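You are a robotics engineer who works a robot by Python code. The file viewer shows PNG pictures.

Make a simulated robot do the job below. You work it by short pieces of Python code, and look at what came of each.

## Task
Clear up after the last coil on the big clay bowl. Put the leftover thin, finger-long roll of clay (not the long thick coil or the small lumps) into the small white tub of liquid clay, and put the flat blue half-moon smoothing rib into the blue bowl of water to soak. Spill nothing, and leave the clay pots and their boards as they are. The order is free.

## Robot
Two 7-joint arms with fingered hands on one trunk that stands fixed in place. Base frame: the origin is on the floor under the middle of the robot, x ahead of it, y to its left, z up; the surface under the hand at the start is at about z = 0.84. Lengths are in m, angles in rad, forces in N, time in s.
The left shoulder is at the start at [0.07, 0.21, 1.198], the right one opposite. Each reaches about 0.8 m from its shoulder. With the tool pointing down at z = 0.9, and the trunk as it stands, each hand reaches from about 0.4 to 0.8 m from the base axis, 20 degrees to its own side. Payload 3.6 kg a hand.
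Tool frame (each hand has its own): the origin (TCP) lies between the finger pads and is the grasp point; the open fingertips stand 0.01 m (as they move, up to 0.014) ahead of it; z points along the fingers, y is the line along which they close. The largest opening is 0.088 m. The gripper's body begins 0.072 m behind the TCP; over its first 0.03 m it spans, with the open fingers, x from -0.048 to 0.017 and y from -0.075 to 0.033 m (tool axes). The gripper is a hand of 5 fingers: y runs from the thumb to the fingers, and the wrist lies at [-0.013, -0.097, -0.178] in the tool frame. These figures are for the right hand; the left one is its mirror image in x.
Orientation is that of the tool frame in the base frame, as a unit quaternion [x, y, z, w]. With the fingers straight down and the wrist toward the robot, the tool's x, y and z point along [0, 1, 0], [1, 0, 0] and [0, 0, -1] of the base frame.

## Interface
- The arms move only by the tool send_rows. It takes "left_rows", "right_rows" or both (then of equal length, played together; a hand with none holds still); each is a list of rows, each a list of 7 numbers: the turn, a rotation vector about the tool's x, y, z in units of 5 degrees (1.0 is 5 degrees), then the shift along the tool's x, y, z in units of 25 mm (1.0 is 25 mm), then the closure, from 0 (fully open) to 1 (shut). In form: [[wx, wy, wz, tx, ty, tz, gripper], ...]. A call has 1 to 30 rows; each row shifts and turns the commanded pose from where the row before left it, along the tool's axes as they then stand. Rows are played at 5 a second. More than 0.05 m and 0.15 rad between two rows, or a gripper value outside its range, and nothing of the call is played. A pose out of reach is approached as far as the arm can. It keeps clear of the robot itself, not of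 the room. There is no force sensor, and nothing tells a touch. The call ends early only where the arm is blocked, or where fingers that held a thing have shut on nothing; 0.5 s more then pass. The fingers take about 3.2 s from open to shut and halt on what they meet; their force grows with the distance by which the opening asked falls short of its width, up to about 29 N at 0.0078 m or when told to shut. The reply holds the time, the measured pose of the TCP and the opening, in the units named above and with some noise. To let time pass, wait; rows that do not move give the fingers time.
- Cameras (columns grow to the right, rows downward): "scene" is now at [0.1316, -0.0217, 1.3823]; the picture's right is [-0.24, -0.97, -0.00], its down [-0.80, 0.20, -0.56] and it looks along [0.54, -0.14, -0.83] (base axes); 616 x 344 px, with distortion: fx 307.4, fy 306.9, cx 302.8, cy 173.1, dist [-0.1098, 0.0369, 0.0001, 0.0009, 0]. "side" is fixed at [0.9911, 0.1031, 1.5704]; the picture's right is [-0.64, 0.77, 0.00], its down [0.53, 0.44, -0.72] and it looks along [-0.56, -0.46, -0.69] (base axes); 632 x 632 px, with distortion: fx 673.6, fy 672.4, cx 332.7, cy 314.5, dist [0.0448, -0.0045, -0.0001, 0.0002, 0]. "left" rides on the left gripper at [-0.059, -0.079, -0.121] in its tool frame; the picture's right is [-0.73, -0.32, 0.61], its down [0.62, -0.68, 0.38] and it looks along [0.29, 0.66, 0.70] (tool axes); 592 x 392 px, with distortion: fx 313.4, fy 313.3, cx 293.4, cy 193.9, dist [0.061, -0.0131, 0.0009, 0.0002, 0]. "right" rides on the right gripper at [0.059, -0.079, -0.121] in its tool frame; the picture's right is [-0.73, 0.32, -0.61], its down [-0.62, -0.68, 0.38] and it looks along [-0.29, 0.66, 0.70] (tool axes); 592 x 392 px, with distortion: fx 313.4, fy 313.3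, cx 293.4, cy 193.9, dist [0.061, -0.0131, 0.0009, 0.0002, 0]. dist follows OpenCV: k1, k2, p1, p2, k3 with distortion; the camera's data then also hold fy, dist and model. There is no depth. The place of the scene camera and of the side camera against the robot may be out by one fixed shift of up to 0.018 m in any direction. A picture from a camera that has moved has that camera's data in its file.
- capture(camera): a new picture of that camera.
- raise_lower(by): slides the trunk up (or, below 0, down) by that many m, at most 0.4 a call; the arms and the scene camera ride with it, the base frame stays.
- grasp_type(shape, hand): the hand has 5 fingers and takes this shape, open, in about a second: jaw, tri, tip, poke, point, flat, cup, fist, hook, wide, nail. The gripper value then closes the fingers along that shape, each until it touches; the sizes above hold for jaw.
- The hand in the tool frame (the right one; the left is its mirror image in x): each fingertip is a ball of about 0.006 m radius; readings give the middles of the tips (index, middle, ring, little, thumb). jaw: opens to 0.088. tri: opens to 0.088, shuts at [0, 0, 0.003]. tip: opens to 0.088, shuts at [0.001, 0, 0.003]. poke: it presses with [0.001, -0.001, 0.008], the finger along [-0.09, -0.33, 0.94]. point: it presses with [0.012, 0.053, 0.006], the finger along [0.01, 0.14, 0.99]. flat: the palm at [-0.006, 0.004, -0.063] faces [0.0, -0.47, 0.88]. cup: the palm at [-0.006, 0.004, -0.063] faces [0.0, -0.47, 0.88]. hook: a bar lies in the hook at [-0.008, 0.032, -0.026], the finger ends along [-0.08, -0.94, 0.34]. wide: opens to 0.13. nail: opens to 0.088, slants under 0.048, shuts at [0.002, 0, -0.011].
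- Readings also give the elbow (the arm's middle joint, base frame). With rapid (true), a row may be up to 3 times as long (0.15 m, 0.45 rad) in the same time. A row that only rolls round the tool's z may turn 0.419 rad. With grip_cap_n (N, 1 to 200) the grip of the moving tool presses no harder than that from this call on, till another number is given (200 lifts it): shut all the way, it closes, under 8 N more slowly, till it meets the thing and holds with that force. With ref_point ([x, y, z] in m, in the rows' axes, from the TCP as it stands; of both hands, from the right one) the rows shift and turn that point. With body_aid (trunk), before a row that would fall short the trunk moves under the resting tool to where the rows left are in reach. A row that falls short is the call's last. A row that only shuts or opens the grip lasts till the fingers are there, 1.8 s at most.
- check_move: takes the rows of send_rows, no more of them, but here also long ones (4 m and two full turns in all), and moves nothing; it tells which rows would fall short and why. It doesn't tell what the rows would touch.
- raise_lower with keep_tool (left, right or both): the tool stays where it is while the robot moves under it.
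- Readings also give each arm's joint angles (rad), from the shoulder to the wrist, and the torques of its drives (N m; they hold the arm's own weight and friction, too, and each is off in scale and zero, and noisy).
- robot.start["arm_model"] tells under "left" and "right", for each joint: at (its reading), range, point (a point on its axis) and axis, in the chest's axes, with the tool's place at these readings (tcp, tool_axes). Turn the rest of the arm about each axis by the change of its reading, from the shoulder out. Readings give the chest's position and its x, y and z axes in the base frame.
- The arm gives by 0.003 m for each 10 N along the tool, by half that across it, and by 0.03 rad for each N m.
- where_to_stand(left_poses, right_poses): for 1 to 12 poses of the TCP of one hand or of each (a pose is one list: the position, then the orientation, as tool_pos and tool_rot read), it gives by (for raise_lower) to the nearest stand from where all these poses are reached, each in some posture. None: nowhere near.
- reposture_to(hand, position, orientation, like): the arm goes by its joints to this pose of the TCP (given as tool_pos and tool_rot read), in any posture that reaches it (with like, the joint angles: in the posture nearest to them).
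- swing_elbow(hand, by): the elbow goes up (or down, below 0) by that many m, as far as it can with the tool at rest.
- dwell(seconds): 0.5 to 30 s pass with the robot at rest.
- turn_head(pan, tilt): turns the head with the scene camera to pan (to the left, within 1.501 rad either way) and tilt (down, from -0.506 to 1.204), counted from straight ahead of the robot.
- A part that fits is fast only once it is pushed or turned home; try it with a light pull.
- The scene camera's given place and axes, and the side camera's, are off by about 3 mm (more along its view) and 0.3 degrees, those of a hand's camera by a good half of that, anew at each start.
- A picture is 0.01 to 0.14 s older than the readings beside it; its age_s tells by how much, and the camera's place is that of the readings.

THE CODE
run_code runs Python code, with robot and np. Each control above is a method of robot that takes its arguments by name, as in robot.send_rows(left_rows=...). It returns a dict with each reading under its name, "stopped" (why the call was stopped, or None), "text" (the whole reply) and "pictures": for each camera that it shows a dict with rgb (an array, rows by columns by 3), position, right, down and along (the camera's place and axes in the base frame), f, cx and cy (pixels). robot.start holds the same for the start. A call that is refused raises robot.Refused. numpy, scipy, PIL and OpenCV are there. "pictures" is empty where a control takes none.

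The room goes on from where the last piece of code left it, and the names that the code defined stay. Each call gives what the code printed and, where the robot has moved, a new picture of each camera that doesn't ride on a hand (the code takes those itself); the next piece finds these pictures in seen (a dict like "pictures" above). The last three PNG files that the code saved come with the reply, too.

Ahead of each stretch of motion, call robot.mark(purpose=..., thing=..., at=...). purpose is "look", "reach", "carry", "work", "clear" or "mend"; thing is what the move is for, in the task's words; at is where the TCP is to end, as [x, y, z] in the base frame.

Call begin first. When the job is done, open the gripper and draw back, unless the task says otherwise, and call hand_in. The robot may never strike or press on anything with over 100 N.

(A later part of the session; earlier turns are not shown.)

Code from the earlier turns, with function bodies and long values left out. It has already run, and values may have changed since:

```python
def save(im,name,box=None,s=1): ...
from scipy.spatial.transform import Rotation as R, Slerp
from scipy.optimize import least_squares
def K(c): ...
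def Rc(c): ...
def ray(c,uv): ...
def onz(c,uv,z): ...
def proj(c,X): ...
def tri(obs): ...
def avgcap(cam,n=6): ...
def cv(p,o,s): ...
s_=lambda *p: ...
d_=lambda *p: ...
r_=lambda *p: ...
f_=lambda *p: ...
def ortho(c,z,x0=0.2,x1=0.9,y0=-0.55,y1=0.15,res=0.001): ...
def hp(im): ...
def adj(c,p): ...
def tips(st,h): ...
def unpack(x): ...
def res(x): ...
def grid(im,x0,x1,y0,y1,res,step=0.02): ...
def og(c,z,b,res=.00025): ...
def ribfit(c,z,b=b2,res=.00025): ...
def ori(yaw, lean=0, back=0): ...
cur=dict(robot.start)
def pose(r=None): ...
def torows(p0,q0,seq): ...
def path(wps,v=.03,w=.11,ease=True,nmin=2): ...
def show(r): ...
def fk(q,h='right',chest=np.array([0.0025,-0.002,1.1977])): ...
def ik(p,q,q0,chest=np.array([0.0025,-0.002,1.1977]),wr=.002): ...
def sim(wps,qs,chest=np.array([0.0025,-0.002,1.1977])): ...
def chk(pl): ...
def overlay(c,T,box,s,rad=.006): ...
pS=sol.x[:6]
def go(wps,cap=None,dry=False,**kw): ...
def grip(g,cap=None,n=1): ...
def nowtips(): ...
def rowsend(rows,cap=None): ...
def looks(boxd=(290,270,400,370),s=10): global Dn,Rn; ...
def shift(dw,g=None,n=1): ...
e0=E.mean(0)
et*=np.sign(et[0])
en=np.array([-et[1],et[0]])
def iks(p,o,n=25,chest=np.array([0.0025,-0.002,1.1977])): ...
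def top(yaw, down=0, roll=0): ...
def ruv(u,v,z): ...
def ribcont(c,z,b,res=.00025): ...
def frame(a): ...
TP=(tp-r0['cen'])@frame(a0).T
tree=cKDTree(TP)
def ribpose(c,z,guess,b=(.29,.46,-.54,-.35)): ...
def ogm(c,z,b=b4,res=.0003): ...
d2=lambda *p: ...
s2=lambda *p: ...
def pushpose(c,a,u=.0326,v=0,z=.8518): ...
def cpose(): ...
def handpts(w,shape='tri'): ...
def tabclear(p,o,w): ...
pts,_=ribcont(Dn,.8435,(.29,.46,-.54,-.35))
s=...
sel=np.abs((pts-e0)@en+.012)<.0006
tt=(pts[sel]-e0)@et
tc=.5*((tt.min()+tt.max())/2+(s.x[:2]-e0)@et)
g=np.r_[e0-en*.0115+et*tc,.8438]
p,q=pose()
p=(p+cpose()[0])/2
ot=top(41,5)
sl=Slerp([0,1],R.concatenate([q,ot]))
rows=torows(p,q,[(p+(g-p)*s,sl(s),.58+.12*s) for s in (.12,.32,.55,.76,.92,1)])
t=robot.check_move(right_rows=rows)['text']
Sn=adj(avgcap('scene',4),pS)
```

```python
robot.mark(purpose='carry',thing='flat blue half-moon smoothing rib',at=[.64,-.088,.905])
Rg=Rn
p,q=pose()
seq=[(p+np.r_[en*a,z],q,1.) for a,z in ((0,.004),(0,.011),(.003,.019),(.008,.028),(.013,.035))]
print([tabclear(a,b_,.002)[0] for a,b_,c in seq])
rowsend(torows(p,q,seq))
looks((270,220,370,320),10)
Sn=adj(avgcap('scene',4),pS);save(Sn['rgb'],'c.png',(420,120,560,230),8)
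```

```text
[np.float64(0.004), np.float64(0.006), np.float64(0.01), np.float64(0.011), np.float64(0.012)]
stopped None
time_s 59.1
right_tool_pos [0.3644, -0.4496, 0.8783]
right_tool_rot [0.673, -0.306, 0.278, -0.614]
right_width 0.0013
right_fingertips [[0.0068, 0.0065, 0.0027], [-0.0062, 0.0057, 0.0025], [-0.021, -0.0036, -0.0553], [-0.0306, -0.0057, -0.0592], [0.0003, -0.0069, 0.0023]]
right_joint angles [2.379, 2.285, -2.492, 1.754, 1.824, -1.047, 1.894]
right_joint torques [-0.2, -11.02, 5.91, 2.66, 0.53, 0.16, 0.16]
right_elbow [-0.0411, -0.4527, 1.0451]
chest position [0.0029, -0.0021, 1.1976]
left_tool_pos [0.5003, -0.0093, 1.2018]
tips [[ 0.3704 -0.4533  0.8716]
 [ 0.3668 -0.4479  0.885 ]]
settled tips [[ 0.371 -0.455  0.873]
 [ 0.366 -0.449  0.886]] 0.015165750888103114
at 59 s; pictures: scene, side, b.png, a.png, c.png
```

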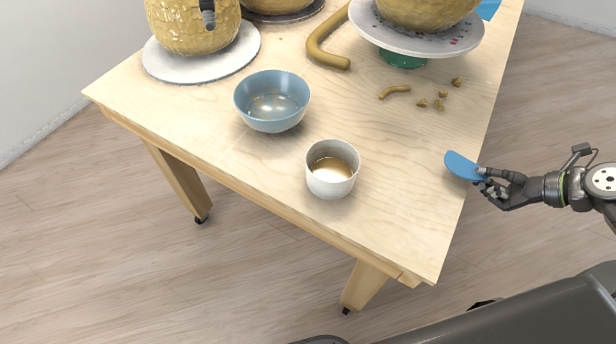

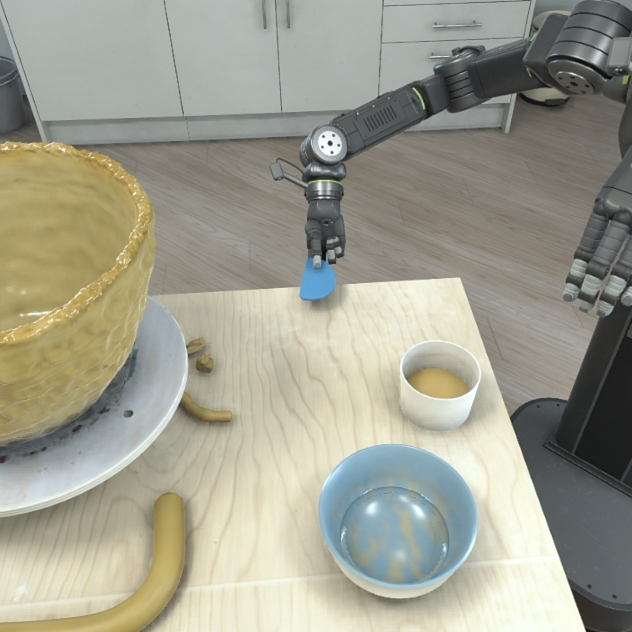

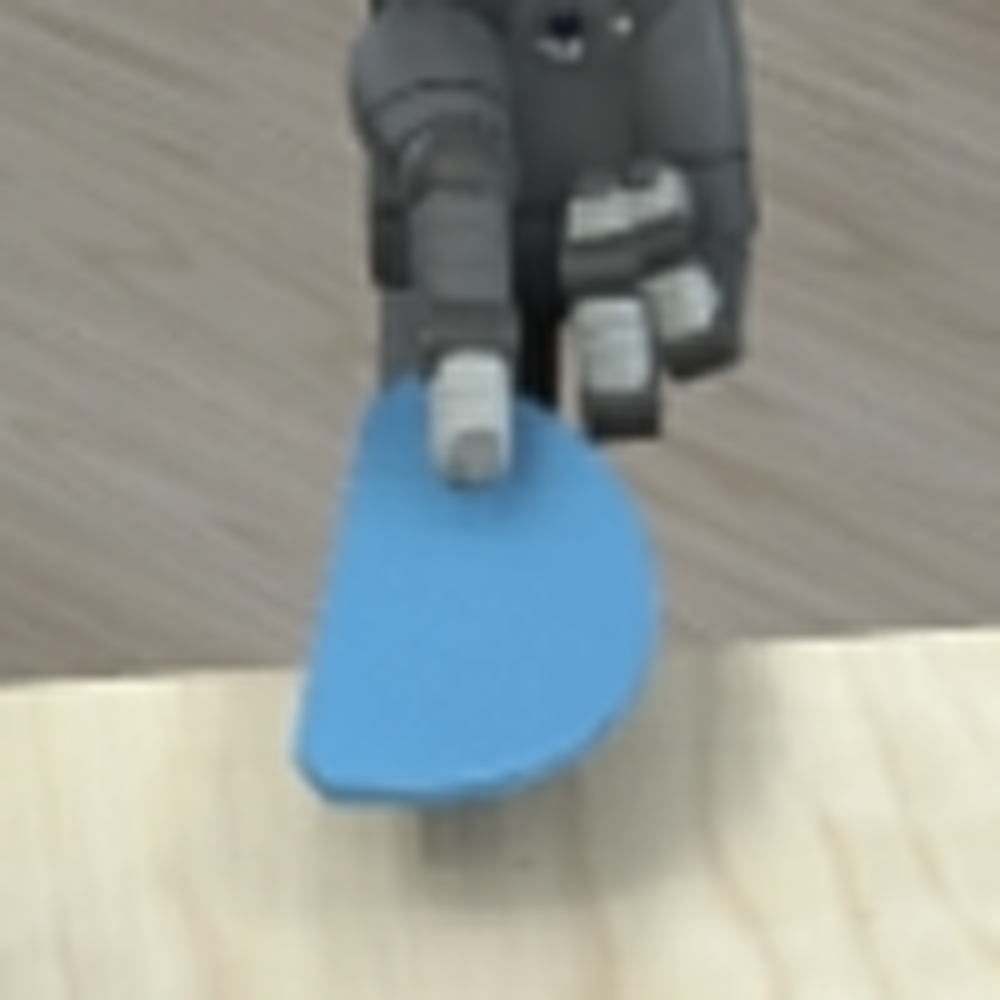

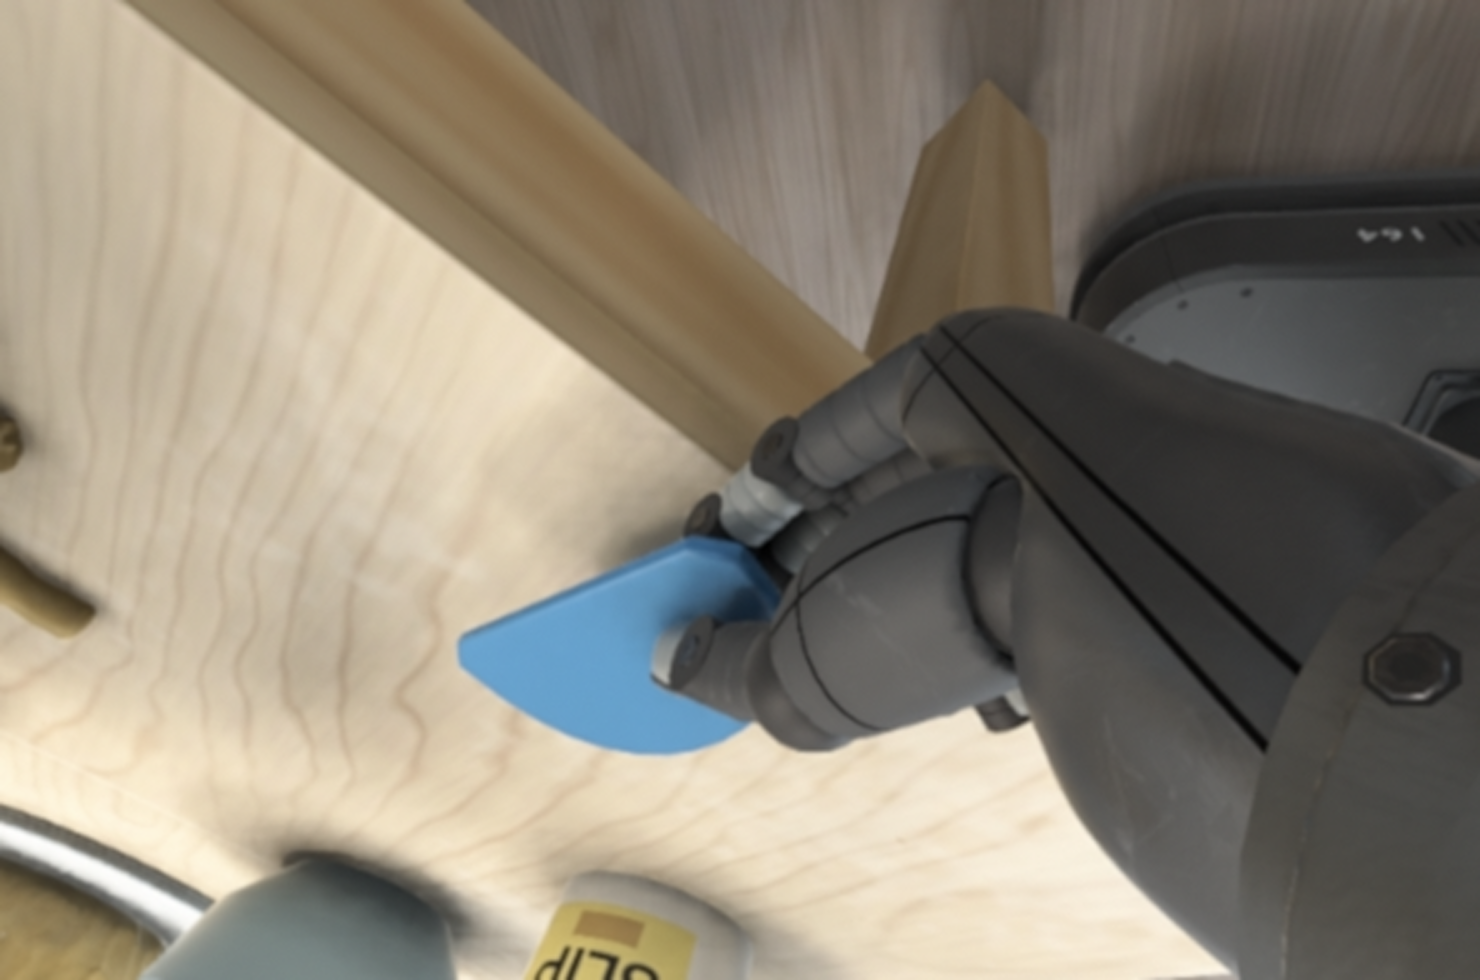

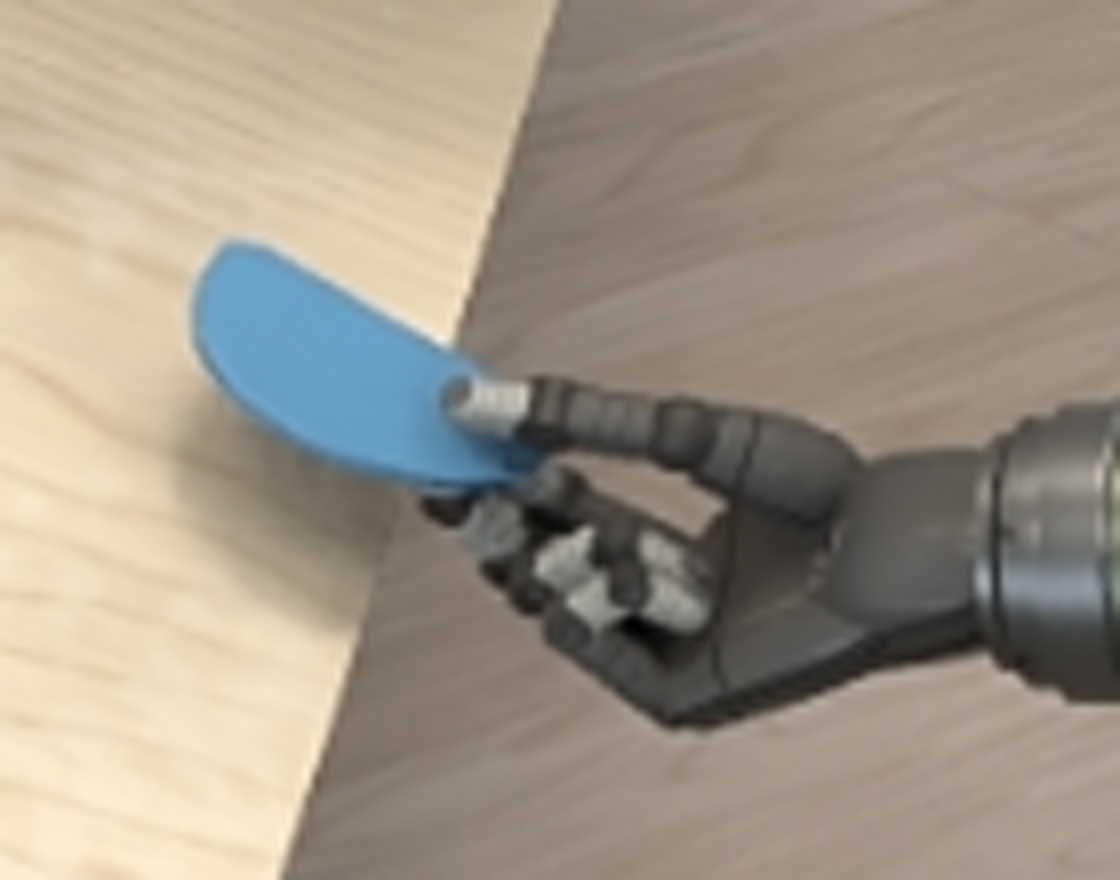

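```python
pg=np.array([.3561,-.4602,.8441]);qg_=R.from_quat([0.672,-0.305,0.279,-0.615])
OL=e0+en*.0168+et*.0169+TP[::25]@frame(np.radians(-56));RIB=qg_.inv().apply(np.c_[OL,np.full(len(OL),.843)]-pg);RIB[:,1]*=.6
print(RIB.min(0),RIB.max(0))
def profdist(W,c,prof):
    r=np.linalg.norm(W[:,:2]-c,axis=1);Pp=np.c_[r,W[:,2]];d=np.full(len(W),9.);prof=np.array(prof)
    for a,b in zip(prof[:-1],prof[1:]):
        t=np.clip((Pp-a)@(b-a)/((b-a)@(b-a)),0,1);d=np.minimum(d,np.linalg.norm(Pp-a-t[:,None]*(b-a),axis=1))
    return d
WB=np.array([.6500,-.0900]);TUB=np.array([.4470,-.1678]);BC=np.array([.8076,-.5027])
OBS={'bowl':(WB,[(0,.847),(.045,.848),(.0606,.864),(.081,.916),(.085,.916),(.066,.86)]),
'tub':(TUB,[(0,.844),(.046,.844),(.0495,.912),(.052,.912),(.049,.842)]),
'board':(BC,[(.02,.93),(.12,.93),(.12,.955),(.178,.955),(.178,.971),(.1,.971)]),
'big':(BC,[(.11,.97),(.15,1.03),(.175,1.1),(.175,1.19),(0,1.19)])}
def clear(W,rad):
    o={k:(profdist(W,*v)-rad).min() for k,v in OBS.items()}
    a=(W[:,:2]-e0)@en-.003;o['table']=(np.hypot(np.clip(-a,0,None),np.clip(W[:,2]-.841,0,None))-rad).min();return o
def hclear(p,o,w,shape='tri'):
    H=handpts(w,shape);return clear(p+o.apply(H[:,:3]),H[:,3])
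def fmt(d): k=min(d,key=d.get);return '%s %.0f'%(k,d[k]*1000)
p,q=pose();p=(p+cpose()[0])/2;qs=np.array(cur['right_joint angles'])
for yaw,b_ in ((25,35),(40,40),(48,45)):
    ob=ori(yaw,0,b_);fw=np.array([np.cos(np.radians(yaw)),np.sin(np.radians(yaw))]);W=ob.apply(RIB);low=W[W[:,2].argmin()]
    rel=np.r_[WB+fw*.030-fw*(low[:2]@fw),.851-low[2]]
    print(yaw,b_,rel,{k:round(v*1000) for k,v in hclear(rel,ob,.025).items()},fmt(clear(rel+W,.002)))
    m2=Slerp([0,1],R.concatenate([q,ob]));print(np.degrees((q.inv()*ob).magnitude()))
    pl=[([.395,-.42,.915],m2(.05),1),([.47,-.35,.95],m2(.3),1),([.565,-.24,.995],m2(.72),1),(np.r_[rel[:2]-fw*.035,.985],ob,1),(rel,ob,1)]
    sim([(p,q,1)]+pl,qs);chk(pl)
    seq=path([(p,q,1)]+pl,v=.03,w=.12);print(len(seq),[(fmt(hclear(a,o,.002)),fmt(clear(a+o.apply(RIB),.002))) for a,o,_ in seq])
```

```text
[-0.0301 -0.0032 -0.0219] [0.0255 0.0018 0.0718]
25 35 [ 0.6422 -0.0936  0.9116] {'bowl': 12, 'tub': 40, 'board': 215, 'big': 244, 'table': 50} bowl 1
171.971481620766
[ 0.395 -0.42   0.915] [ 2.4   2.21 -2.51  1.88  1.73 -0.98  1.98] 0.0 elbow [-0.03 -0.47  1.06] wrist [ 0.26 -0.52  1.03]
[ 0.47 -0.35  0.95] [ 2.18  1.7  -2.57  2.02  1.4  -0.42  1.98] 0.0 elbow [ 0.06 -0.52  1.16] wrist [ 0.33 -0.44  1.07]
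[ 0.565 -0.24   0.995] [ 1.89  1.19 -2.3   2.01  0.11 -0.44  2.37] 0.0 elbow [ 0.2  -0.49  1.22] wrist [ 0.41 -0.32  1.1 ]
[ 0.6105 -0.1084  0.985 ] [ 1.79  0.73 -2.27  1.88 -0.26 -0.64  2.11] 0.0 elbow [ 0.31 -0.4   1.23] wrist [ 0.45 -0.2   1.08]
[ 0.6422 -0.0936  0.9116] [ 1.55  0.61 -2.19  1.6  -0.44 -0.6   2.24] 0.0 elbow [ 0.34 -0.37  1.17] wrist [ 0.48 -0.18  1.  ]
every row is in reach
31 [('table 14', 'table 39'), ('table 19', 'table 53'), ('table 32', 'table 65'), ('table 41', 'table 71'), ('table 49', 'table 73'), ('table 56', 'table 75'), ('table 62', 'table 75'), ('table 69', 'table 75'), ('table 76', 'table 75'), ('table 81', 'tub 75'), ('table 88', 'tub 72'), ('table 95', 'tub 70'), ('table 102', 'tub 70'), ('tub 105', 'tub 71'), ('tub 105', 'tub 74'), ('tub 105', 'tub 77'), ('tub 105', 'bowl 75'), ('tub 105', 'bowl 65'), ('tub 105', 'bowl 55'), ('tub 104', 'bowl 44'), ('bowl 95', 'bowl 32'), ('bowl 82', 'bowl 21'), ('bowl 71', 'bowl 15'), ('bowl 63', 'bowl 19'), ('bowl 60', 'bowl 30'), ('bowl 60', 'bowl 43'), ('bowl 62', 'bowl 53'), ('bowl 55', 'bowl 50'), ('bowl 37', 'bowl 36'), ('bowl 22', 'bowl 13'), ('bowl 17', 'bowl 1')]
40 40 [ 0.6395 -0.0988  0.908 ] {'bowl': 3, 'tub': 18, 'board': 181, 'big': 210, 'table': 45} bowl 1
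179.53181299747794
[ 0.395 -0.42   0.915] [ 2.41  2.23 -2.51  1.88  1.73 -0.98  1.96] 0.0 elbow [-0.03 -0.46  1.05] wrist [ 0.26 -0.52  1.03]
[ 0.47 -0.35  0.95] [ 2.11  1.7  -2.57  1.99  1.61 -0.25  1.72] 0.0 elbow [ 0.06 -0.52  1.16] wrist [ 0.32 -0.45  1.05]
[ 0.565 -0.24   0.995] [ 1.42  1.28 -1.81  1.9  -0.37 -0.15  2.62] 0.0 elbow [ 0.18 -0.5   1.17] wrist [ 0.42 -0.36  1.07]
[ 0.6127 -0.1213  0.985 ] [ 1.42  0.92 -1.82  1.74 -0.79 -0.18  2.25] 0.0 elbow [ 0.27 -0.44  1.16] wrist [ 0.48 -0.25  1.06]
[ 0.6395 -0.0988  0.908 ] [ 0.99  0.74 -1.38  1.46 -1.09 -0.05  2.26] 0.0001 elbow [ 0.28 -0.4   1.07] wrist [ 0.5  -0.23  0.98]
every row is in reach
32 [('table 14', 'table 39'), ('table 19', 'table 53'), ('table 32', 'table 66'), ('table 40', 'table 71'), ('table 47', 'table 74'), ('table 54', 'table 76'), ('table 60', 'table 76'), ('table 66', 'table 77'), ('table 70', 'table 77'), ('table 75', 'tub 76'), ('table 80', 'tub 72'), ('table 86', 'tub 70'), ('table 93', 'tub 69'), ('table 101', 'tub 70'), ('tub 104', 'tub 72'), ('tub 104', 'tub 74'), ('tub 104', 'tub 78'), ('tub 104', 'bowl 72'), ('tub 104', 'bowl 62'), ('tub 104', 'bowl 52'), ('tub 102', 'bowl 42'), ('bowl 92', 'bowl 31'), ('bowl 80', 'bowl 23'), ('bowl 70', 'bowl 20'), ('bowl 63', 'bowl 25'), ('bowl 59', 'bowl 35'), ('bowl 59', 'bowl 45'), ('bowl 60', 'bowl 54'), ('bowl 50', 'bowl 51'), ('bowl 31', 'bowl 36'), ('bowl 12', 'bowl 13'), ('bowl 7', 'bowl 1')]
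48 45 [ 0.6376 -0.1038  0.904 ] {'bowl': -6, 'tub': 1, 'board': 152, 'big': 190, 'table': 40} bowl 1
177.02245155018585
[ 0.395 -0.42   0.915] [ 2.39  2.17 -2.51  1.86  1.82 -1.02  2.23] 0.0 elbow [-0.02 -0.47  1.06] wrist [ 0.26 -0.52  1.03]
[ 0.47 -0.35  0.95] [ 2.15  1.57 -2.57  1.82  2.51 -0.7   2.79] 0.0 elbow [ 0.1  -0.52  1.19] wrist [ 0.36 -0.47  1.07]
[ 0.565 -0.24   0.995] [ 0.12  0.97 -0.54  1.76  2.86 -0.41  3.  ] 0.1897 elbow [ 0.12 -0.45  1.02] wrist [ 0.38 -0.35  0.94]
[ 0.6142 -0.1298  0.985 ] [ 0.16 -0.19 -0.32  1.93  2.86  0.73  3.  ] 0.2249 elbow [ 0.15 -0.14  0.91] wrist [ 0.4  -0.07  1.04]
[ 0.6376 -0.1038  0.904 ] [ 0.18 -0.17 -0.29  1.58  2.86  0.36  3.  ] 0.2122 elbow [ 0.15 -0.15  0.91] wrist [ 0.43 -0.07  0.94]
right hand would fall short: row 3, 4, 5 (row 3: joint 5, 7 at its end (1 is at the shoulder); short by 0.101 m and 0.855 rad; another posture of the arm reaches the last pose; with body_aid the robot looks for a place from which the rows are in reach)
32 [('table 15', 'table 39'), ('table 20', 'table 52'), ('table 34', 'table 65'), ('table 44', 'table 70'), ('table 53', 'table 73'), ('table 61', 'table 74'), ('table 68', 'table 74'), ('table 74', 'table 74'), ('table 81', 'table 74'), ('table 88', 'table 75'), ('table 96', 'table 76'), ('tub 91', 'table 78'), ('tub 89', 'table 80'), ('tub 89', 'table 83'), ('tub 91', 'table 85'), ('tub 93', 'table 87'), ('tub 95', 'table 89'), ('tub 98', 'bowl 85'), ('tub 101', 'bowl 72'), ('tub 104', 'bowl 59'), ('bowl 100', 'bowl 45'), ('bowl 90', 'bowl 29'), ('bowl 81', 'bowl 17'), ('bowl 71', 'bowl 19'), ('bowl 63', 'bowl 31'), ('bowl 59', 'bowl 42'), ('bowl 58', 'bowl 49'), ('bowl 57', 'bowl 56'), ('bowl 44', 'bowl 51'), ('bowl 24', 'bowl 36'), ('bowl 2', 'bowl 13'), ('bowl -2', 'bowl 1')]
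at 59 s; pictures: scene, side
```

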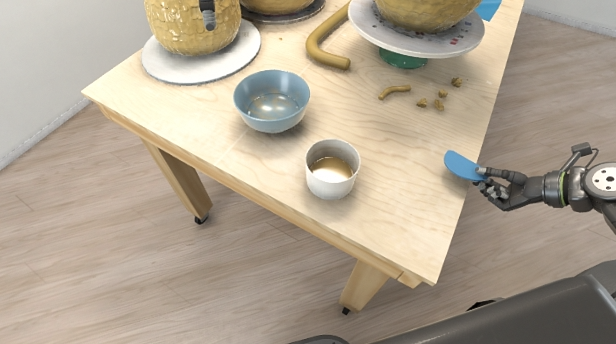

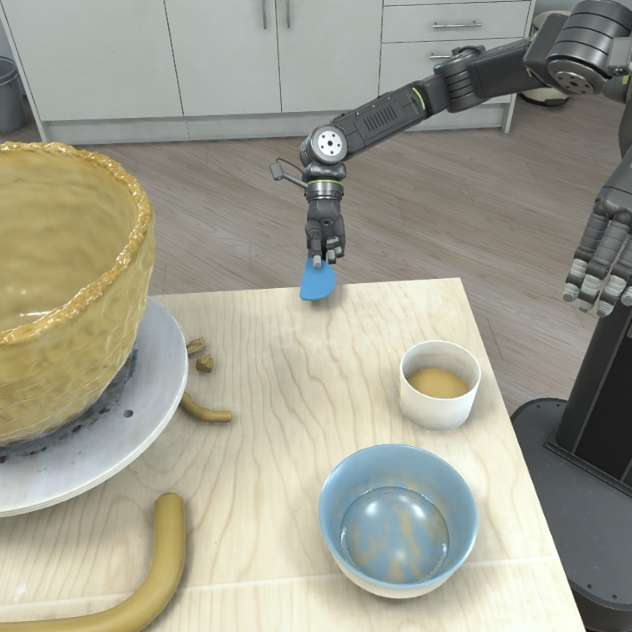

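```python
yaw,b_=22,35
ob=ori(yaw,0,b_);fw=np.array([np.cos(np.radians(yaw)),np.sin(np.radians(yaw))]);W=ob.apply(RIB);low=W[W[:,2].argmin()]
rel=np.r_[WB+fw*.030-fw*(low[:2]@fw),.851-low[2]]
m2=Slerp([0,1],R.concatenate([q,ob]))
pl=[([.395,-.42,.912],m2(.04),1),([.47,-.35,.95],m2(.3),1),([.565,-.24,1.003],m2(.72),1),(np.r_[rel[:2]+[-.018,-.03],.995],m2(.98),1),(np.r_[rel[:2]-fw*.008,.96],ob,1)]
seq=path([(p,q,1)]+pl,v=.03,w=.125);rows=torows(p,q,seq);A=np.array(rows)
print(len(rows),np.linalg.norm(A[:,:3],axis=1).max()*.0873,min(min(clear(a+o.apply(RIB),.002).values()) for a,o,_ in seq),min(min(hclear(a,o,.002).values()) for a,o,_ in seq))
t=robot.check_move(right_rows=rows)['text'];print(t)
if t.startswith('every'):
    robot.mark(purpose='carry',thing='flat blue half-moon smoothing rib',at=rel.tolist())
    rowsend(rows)
    looks((290,340,520,610),4)
    Sn=adj(avgcap('scene',4),pS);save(Sn['rgb'],'c.png',(200,10,360,150),7)
```

```text
28 0.14637281445227415 0.023536549864592714 0.013993597208382828
every row is in reach
right fingertips at the last pose, as now bent (base frame): [[0.639, -0.089, 0.965], [0.644, -0.101, 0.965], [0.61, -0.13, 1.006], [0.611, -0.141, 1.009], [0.631, -0.1, 0.958]]
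stopped None
time_s 65.2
right_tool_pos [0.6355, -0.0969, 0.9635]
right_tool_rot [0.534, 0.789, 0.252, 0.171]
right_width 0.0019
right_fingertips [[0.0068, 0.0065, 0.0027], [-0.0068, 0.0059, 0.0039], [-0.021, -0.0036, -0.0553], [-0.0306, -0.0057, -0.0592], [0.0008, -0.007, 0.0022]]
right_joint angles [1.56, 0.721, -2.018, 1.773, -0.173, -0.665, 1.899]
right_joint torques [10.95, -0.35, 7.0, -0.13, -0.55, -0.39, 0.17]
right_elbow [0.3177, -0.3942, 1.1807]
chest position [0.0046, 0.0004, 1.1969]
left_tool_pos [0.5004, -0.0087, 1.2018]
tips [[ 0.6393 -0.088   0.9651]
 [ 0.6311 -0.0978  0.9576]]
settled tips [[ 0.639 -0.089  0.965]
 [ 0.631 -0.099  0.958]] 0.014594519519326438
at 65 s; pictures: scene, side, b.png, a.png, c.png
```

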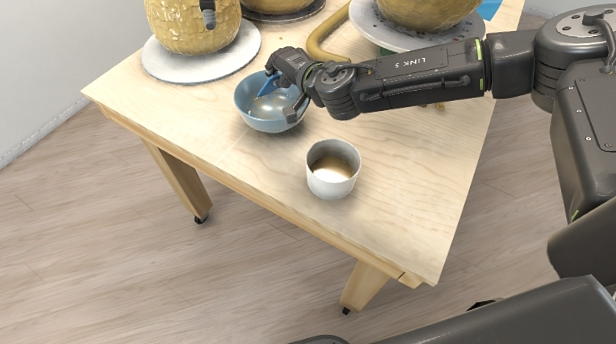

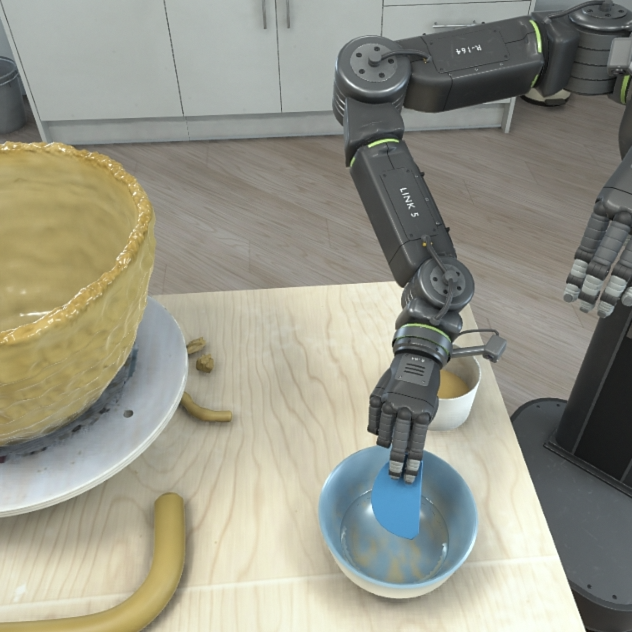

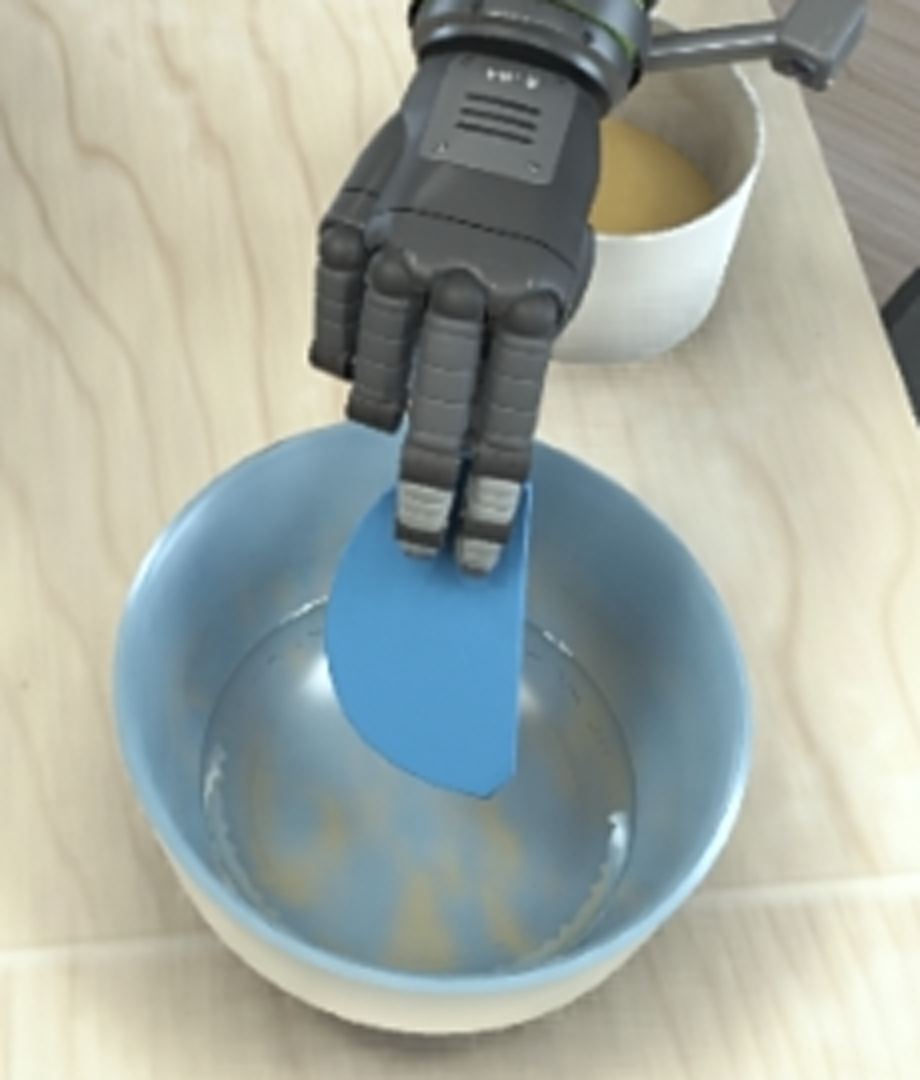

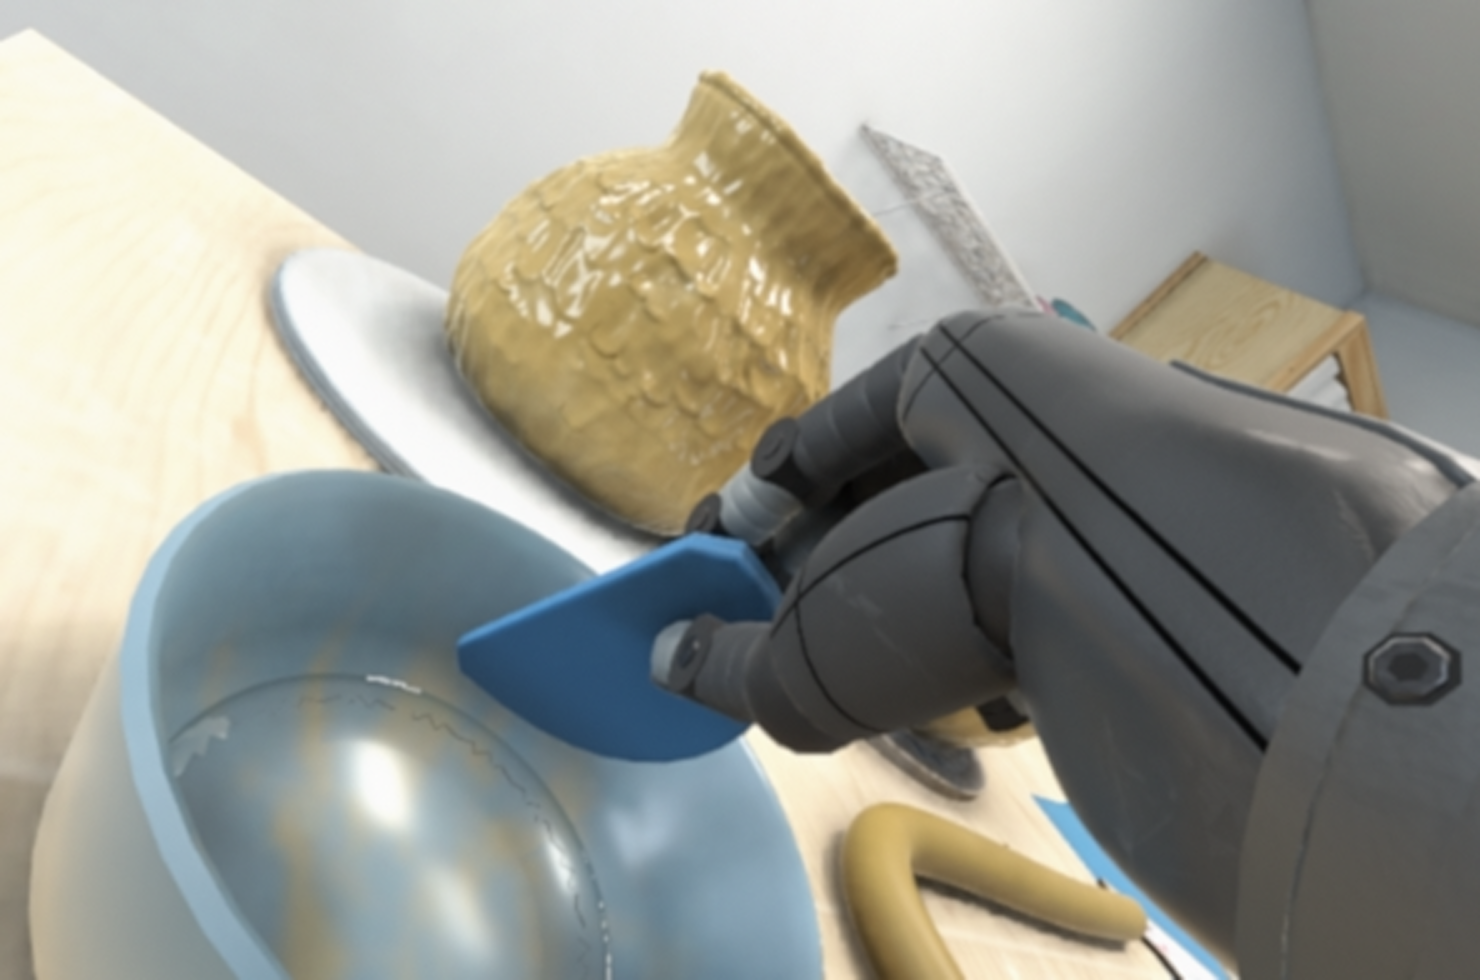

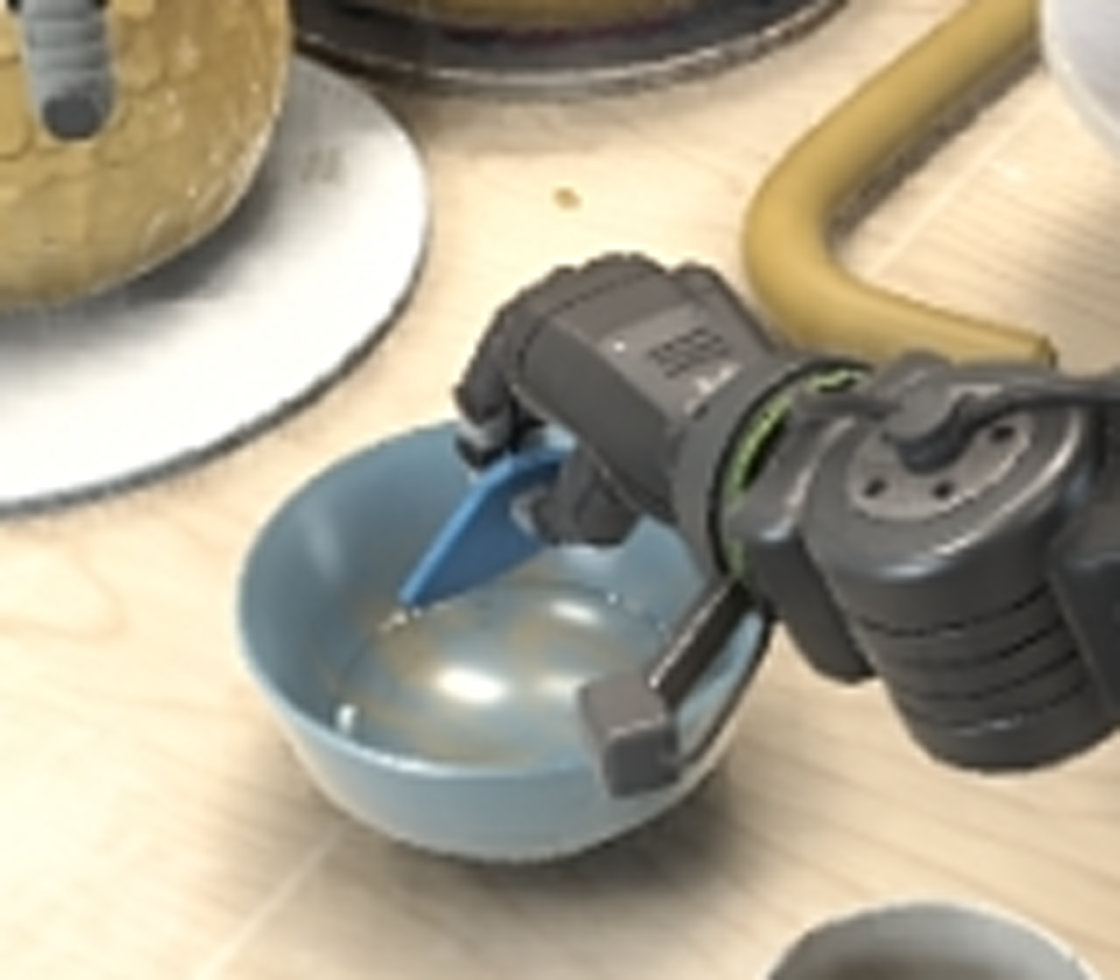

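```python
Xc,e=tri([(Dn,cv((488,797),(290,340),4)),(Rn,f_(461,665)),(Sn,cv((412,603),(200,10),7))]);p,q=pose();print(Xc,e,(p+q.apply(RIB))[:,2].min())
p=(p+cpose()[0])/2
tg=np.r_[rel[:2]-fw*.002,p[2]-(Xc[2]-.854)];print(tg,hclear(tg,ob,.025))
rowsend(torows(p,q,[(p+(tg-p)*s,ob,1.) for s in (.1,.3,.52,.72,.87,.96,1)]))
looks((290,340,520,610),4)
Sn=adj(avgcap('scene',4),pS);save(Sn['rgb'],'c.png',(200,10,360,150),7)
```

```text
[ 0.6621 -0.061   0.9051] [0.0009, 0.0008, 0.0004] 0.9031895841099753
[ 0.6402 -0.094   0.9124] {'bowl': np.float64(0.011295023235245841), 'tub': np.float64(0.042594769099633126), 'board': np.float64(0.21690168204917096), 'big': np.float64(0.2461820462276123), 'table': np.float64(0.05035664563431808)}
stopped None
time_s 67.0
right_tool_pos [0.6395, -0.0945, 0.9135]
right_tool_rot [0.533, 0.791, 0.251, 0.166]
right_width 0.0019
right_fingertips [[0.0068, 0.0065, 0.0027], [-0.0068, 0.0059, 0.0039], [-0.021, -0.0036, -0.0553], [-0.0306, -0.0057, -0.0592], [0.0008, -0.007, 0.0022]]
right_joint angles [1.422, 0.674, -1.986, 1.653, -0.323, -0.632, 1.986]
right_joint torques [11.09, 0.17, 6.45, 0.36, -0.52, -0.45, 0.17]
right_elbow [0.3219, -0.3847, 1.1477]
chest position [0.0046, 0.0004, 1.197]
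left_tool_pos [0.5004, -0.0087, 1.2018]
tips [[ 0.6433 -0.0856  0.9151]
 [ 0.635  -0.0954  0.9077]]
settled tips [[ 0.644 -0.085  0.913]
 [ 0.635 -0.095  0.907]] 0.014730919862656238
at 67 s; pictures: scene, side, b.png, a.png, c.png
```

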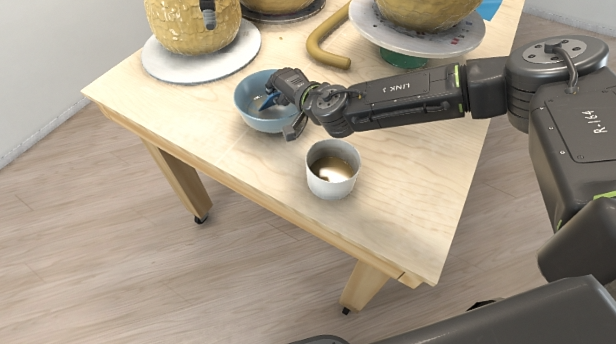

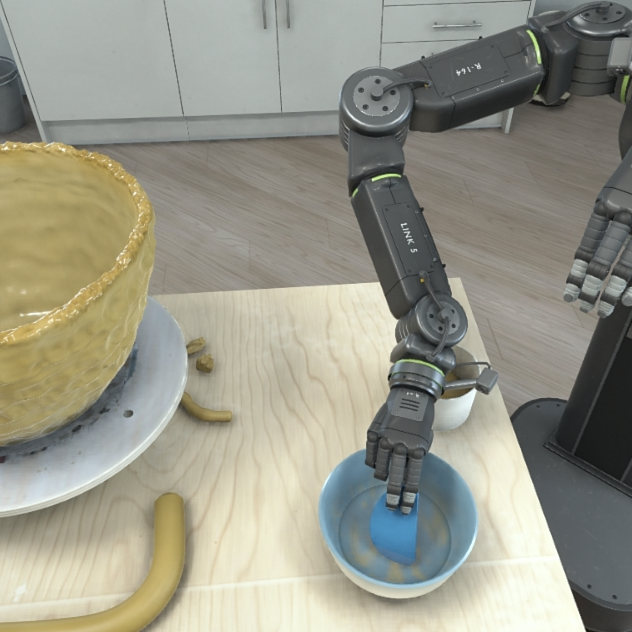

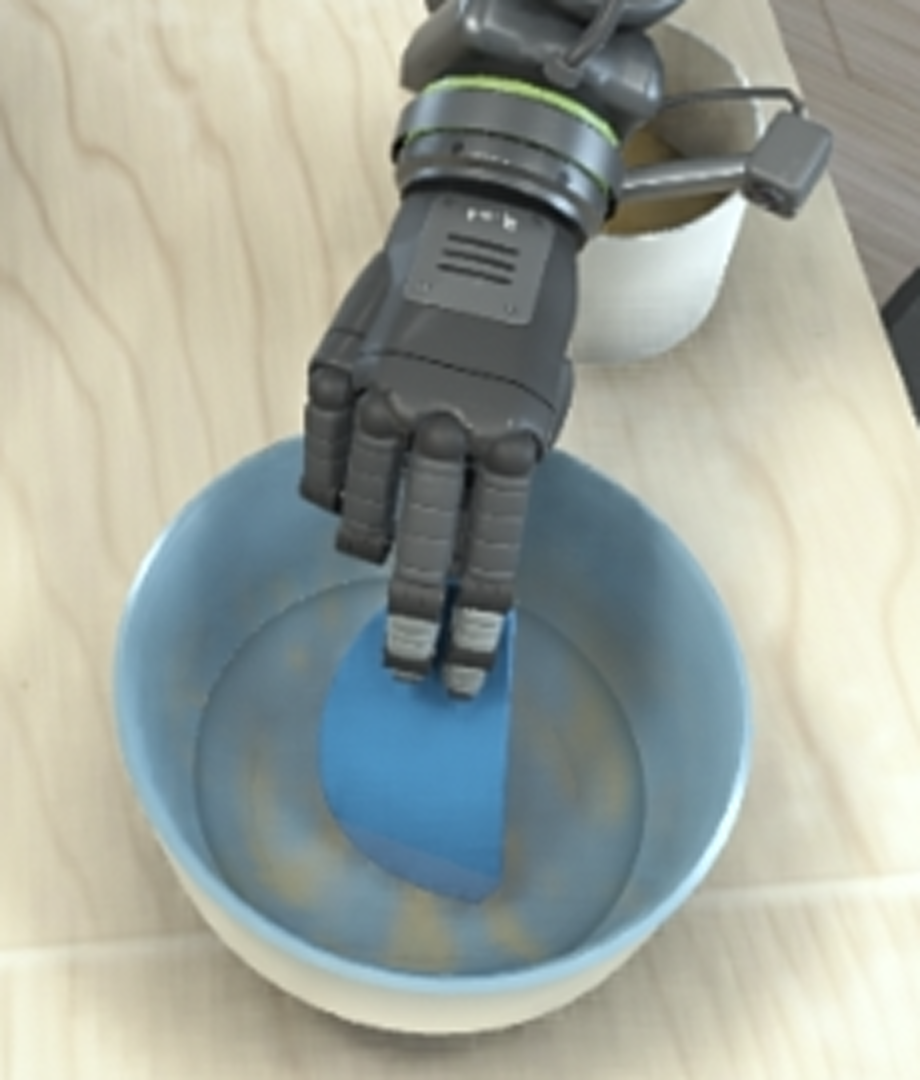

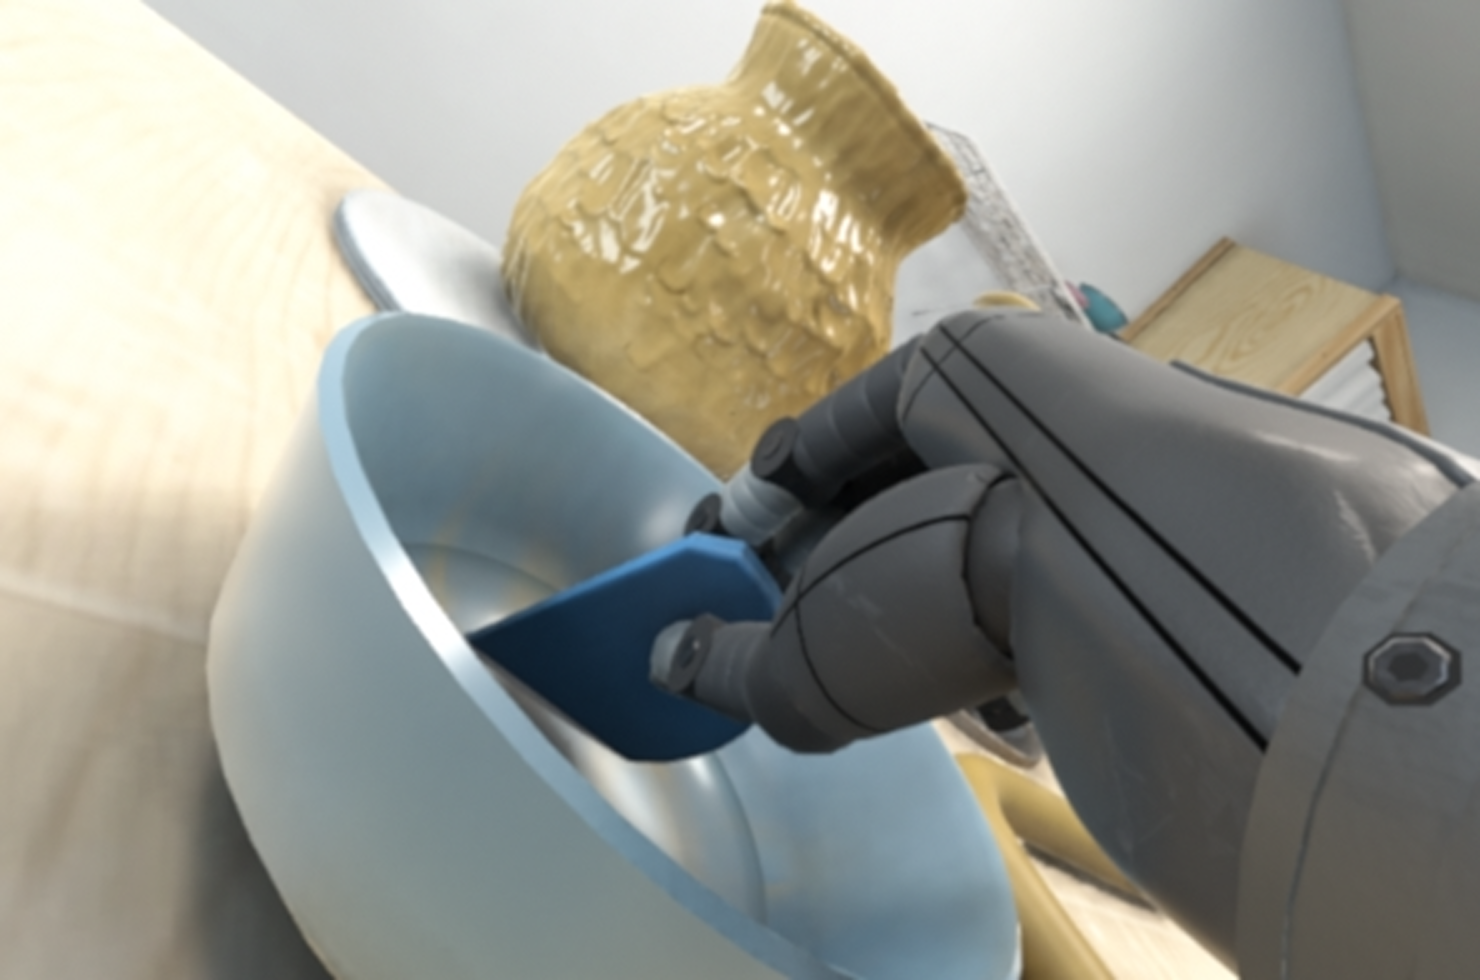

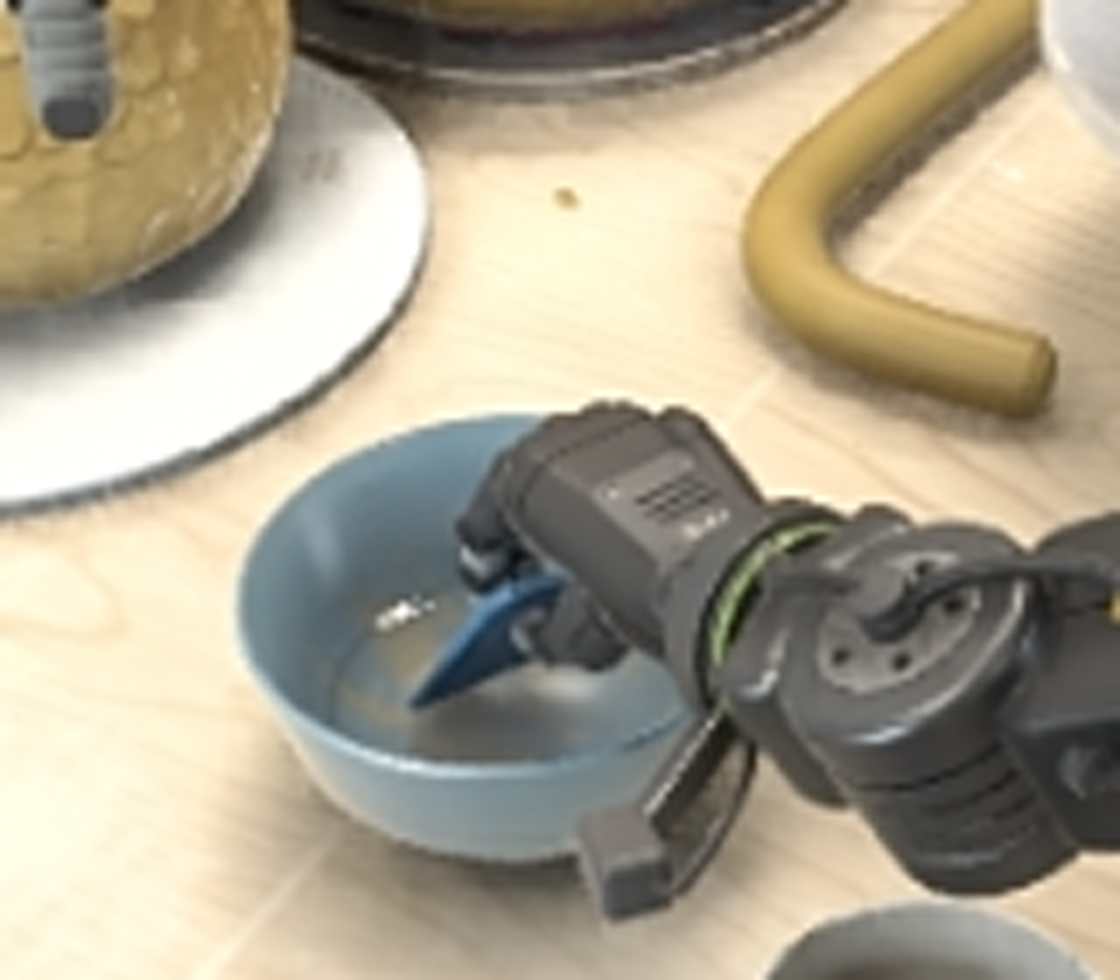

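```python
p,q=pose();p=(p+cpose()[0])/2
p1=p+[0,0,-.003];bk=ob.apply([0,0,-1])
seq=[(p1,ob,1.),(p1,ob,.9),(p1,ob,.8),(p1,ob,.7)]+[(p1+bk*d,ob,.7) for d in (.004,.011,.019,.028,.037,.046,.052)]
print([fmt(hclear(a,o,.027)) for a,o,_ in seq])
if min(min(hclear(a,o,.027).values()) for a,o,_ in seq)>.005:
    robot.mark(purpose='clear',thing='flat blue half-moon smoothing rib',at=seq[-1][0].tolist())
    rowsend(torows(p,q,seq))
    looks((290,340,520,610),4)
    Ln=avgcap('left',3);save(Ln['rgb'],'c.png',(330,90,592,330),4)
```

```text
['bowl 9', 'bowl 9', 'bowl 9', 'bowl 9', 'bowl 9', 'bowl 12', 'bowl 16', 'bowl 15', 'bowl 16', 'bowl 21', 'bowl 24']
stopped None
time_s 70.9
right_tool_pos [0.6122, -0.1054, 0.9514]
right_tool_rot [0.534, 0.79, 0.249, 0.17]
right_width 0.0258
right_fingertips [[0.0082, 0.0197, 0.0027], [-0.007, 0.0187, 0.0039], [-0.0216, -0.0059, -0.0459], [-0.0302, -0.0073, -0.0519], [0.0006, -0.0203, 0.0028]]
right_joint angles [1.538, 0.77, -2.028, 1.852, -0.216, -0.703, 1.904]
right_joint torques [10.93, 0.92, 6.53, 0.69, -0.38, -0.21, 0.16]
right_elbow [0.3091, -0.4052, 1.1777]
chest position [0.0045, 0.0003, 1.1969]
left_tool_pos [0.5005, -0.0088, 1.2017]
tips [[ 0.6255 -0.0912  0.9605]
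 [ 0.5981 -0.1105  0.9374]]
settled tips [[ 0.625 -0.091  0.96 ]
 [ 0.599 -0.111  0.938]] 0.03949683531626303
at 71 s; pictures: scene, side, b.png, a.png, c.png
```

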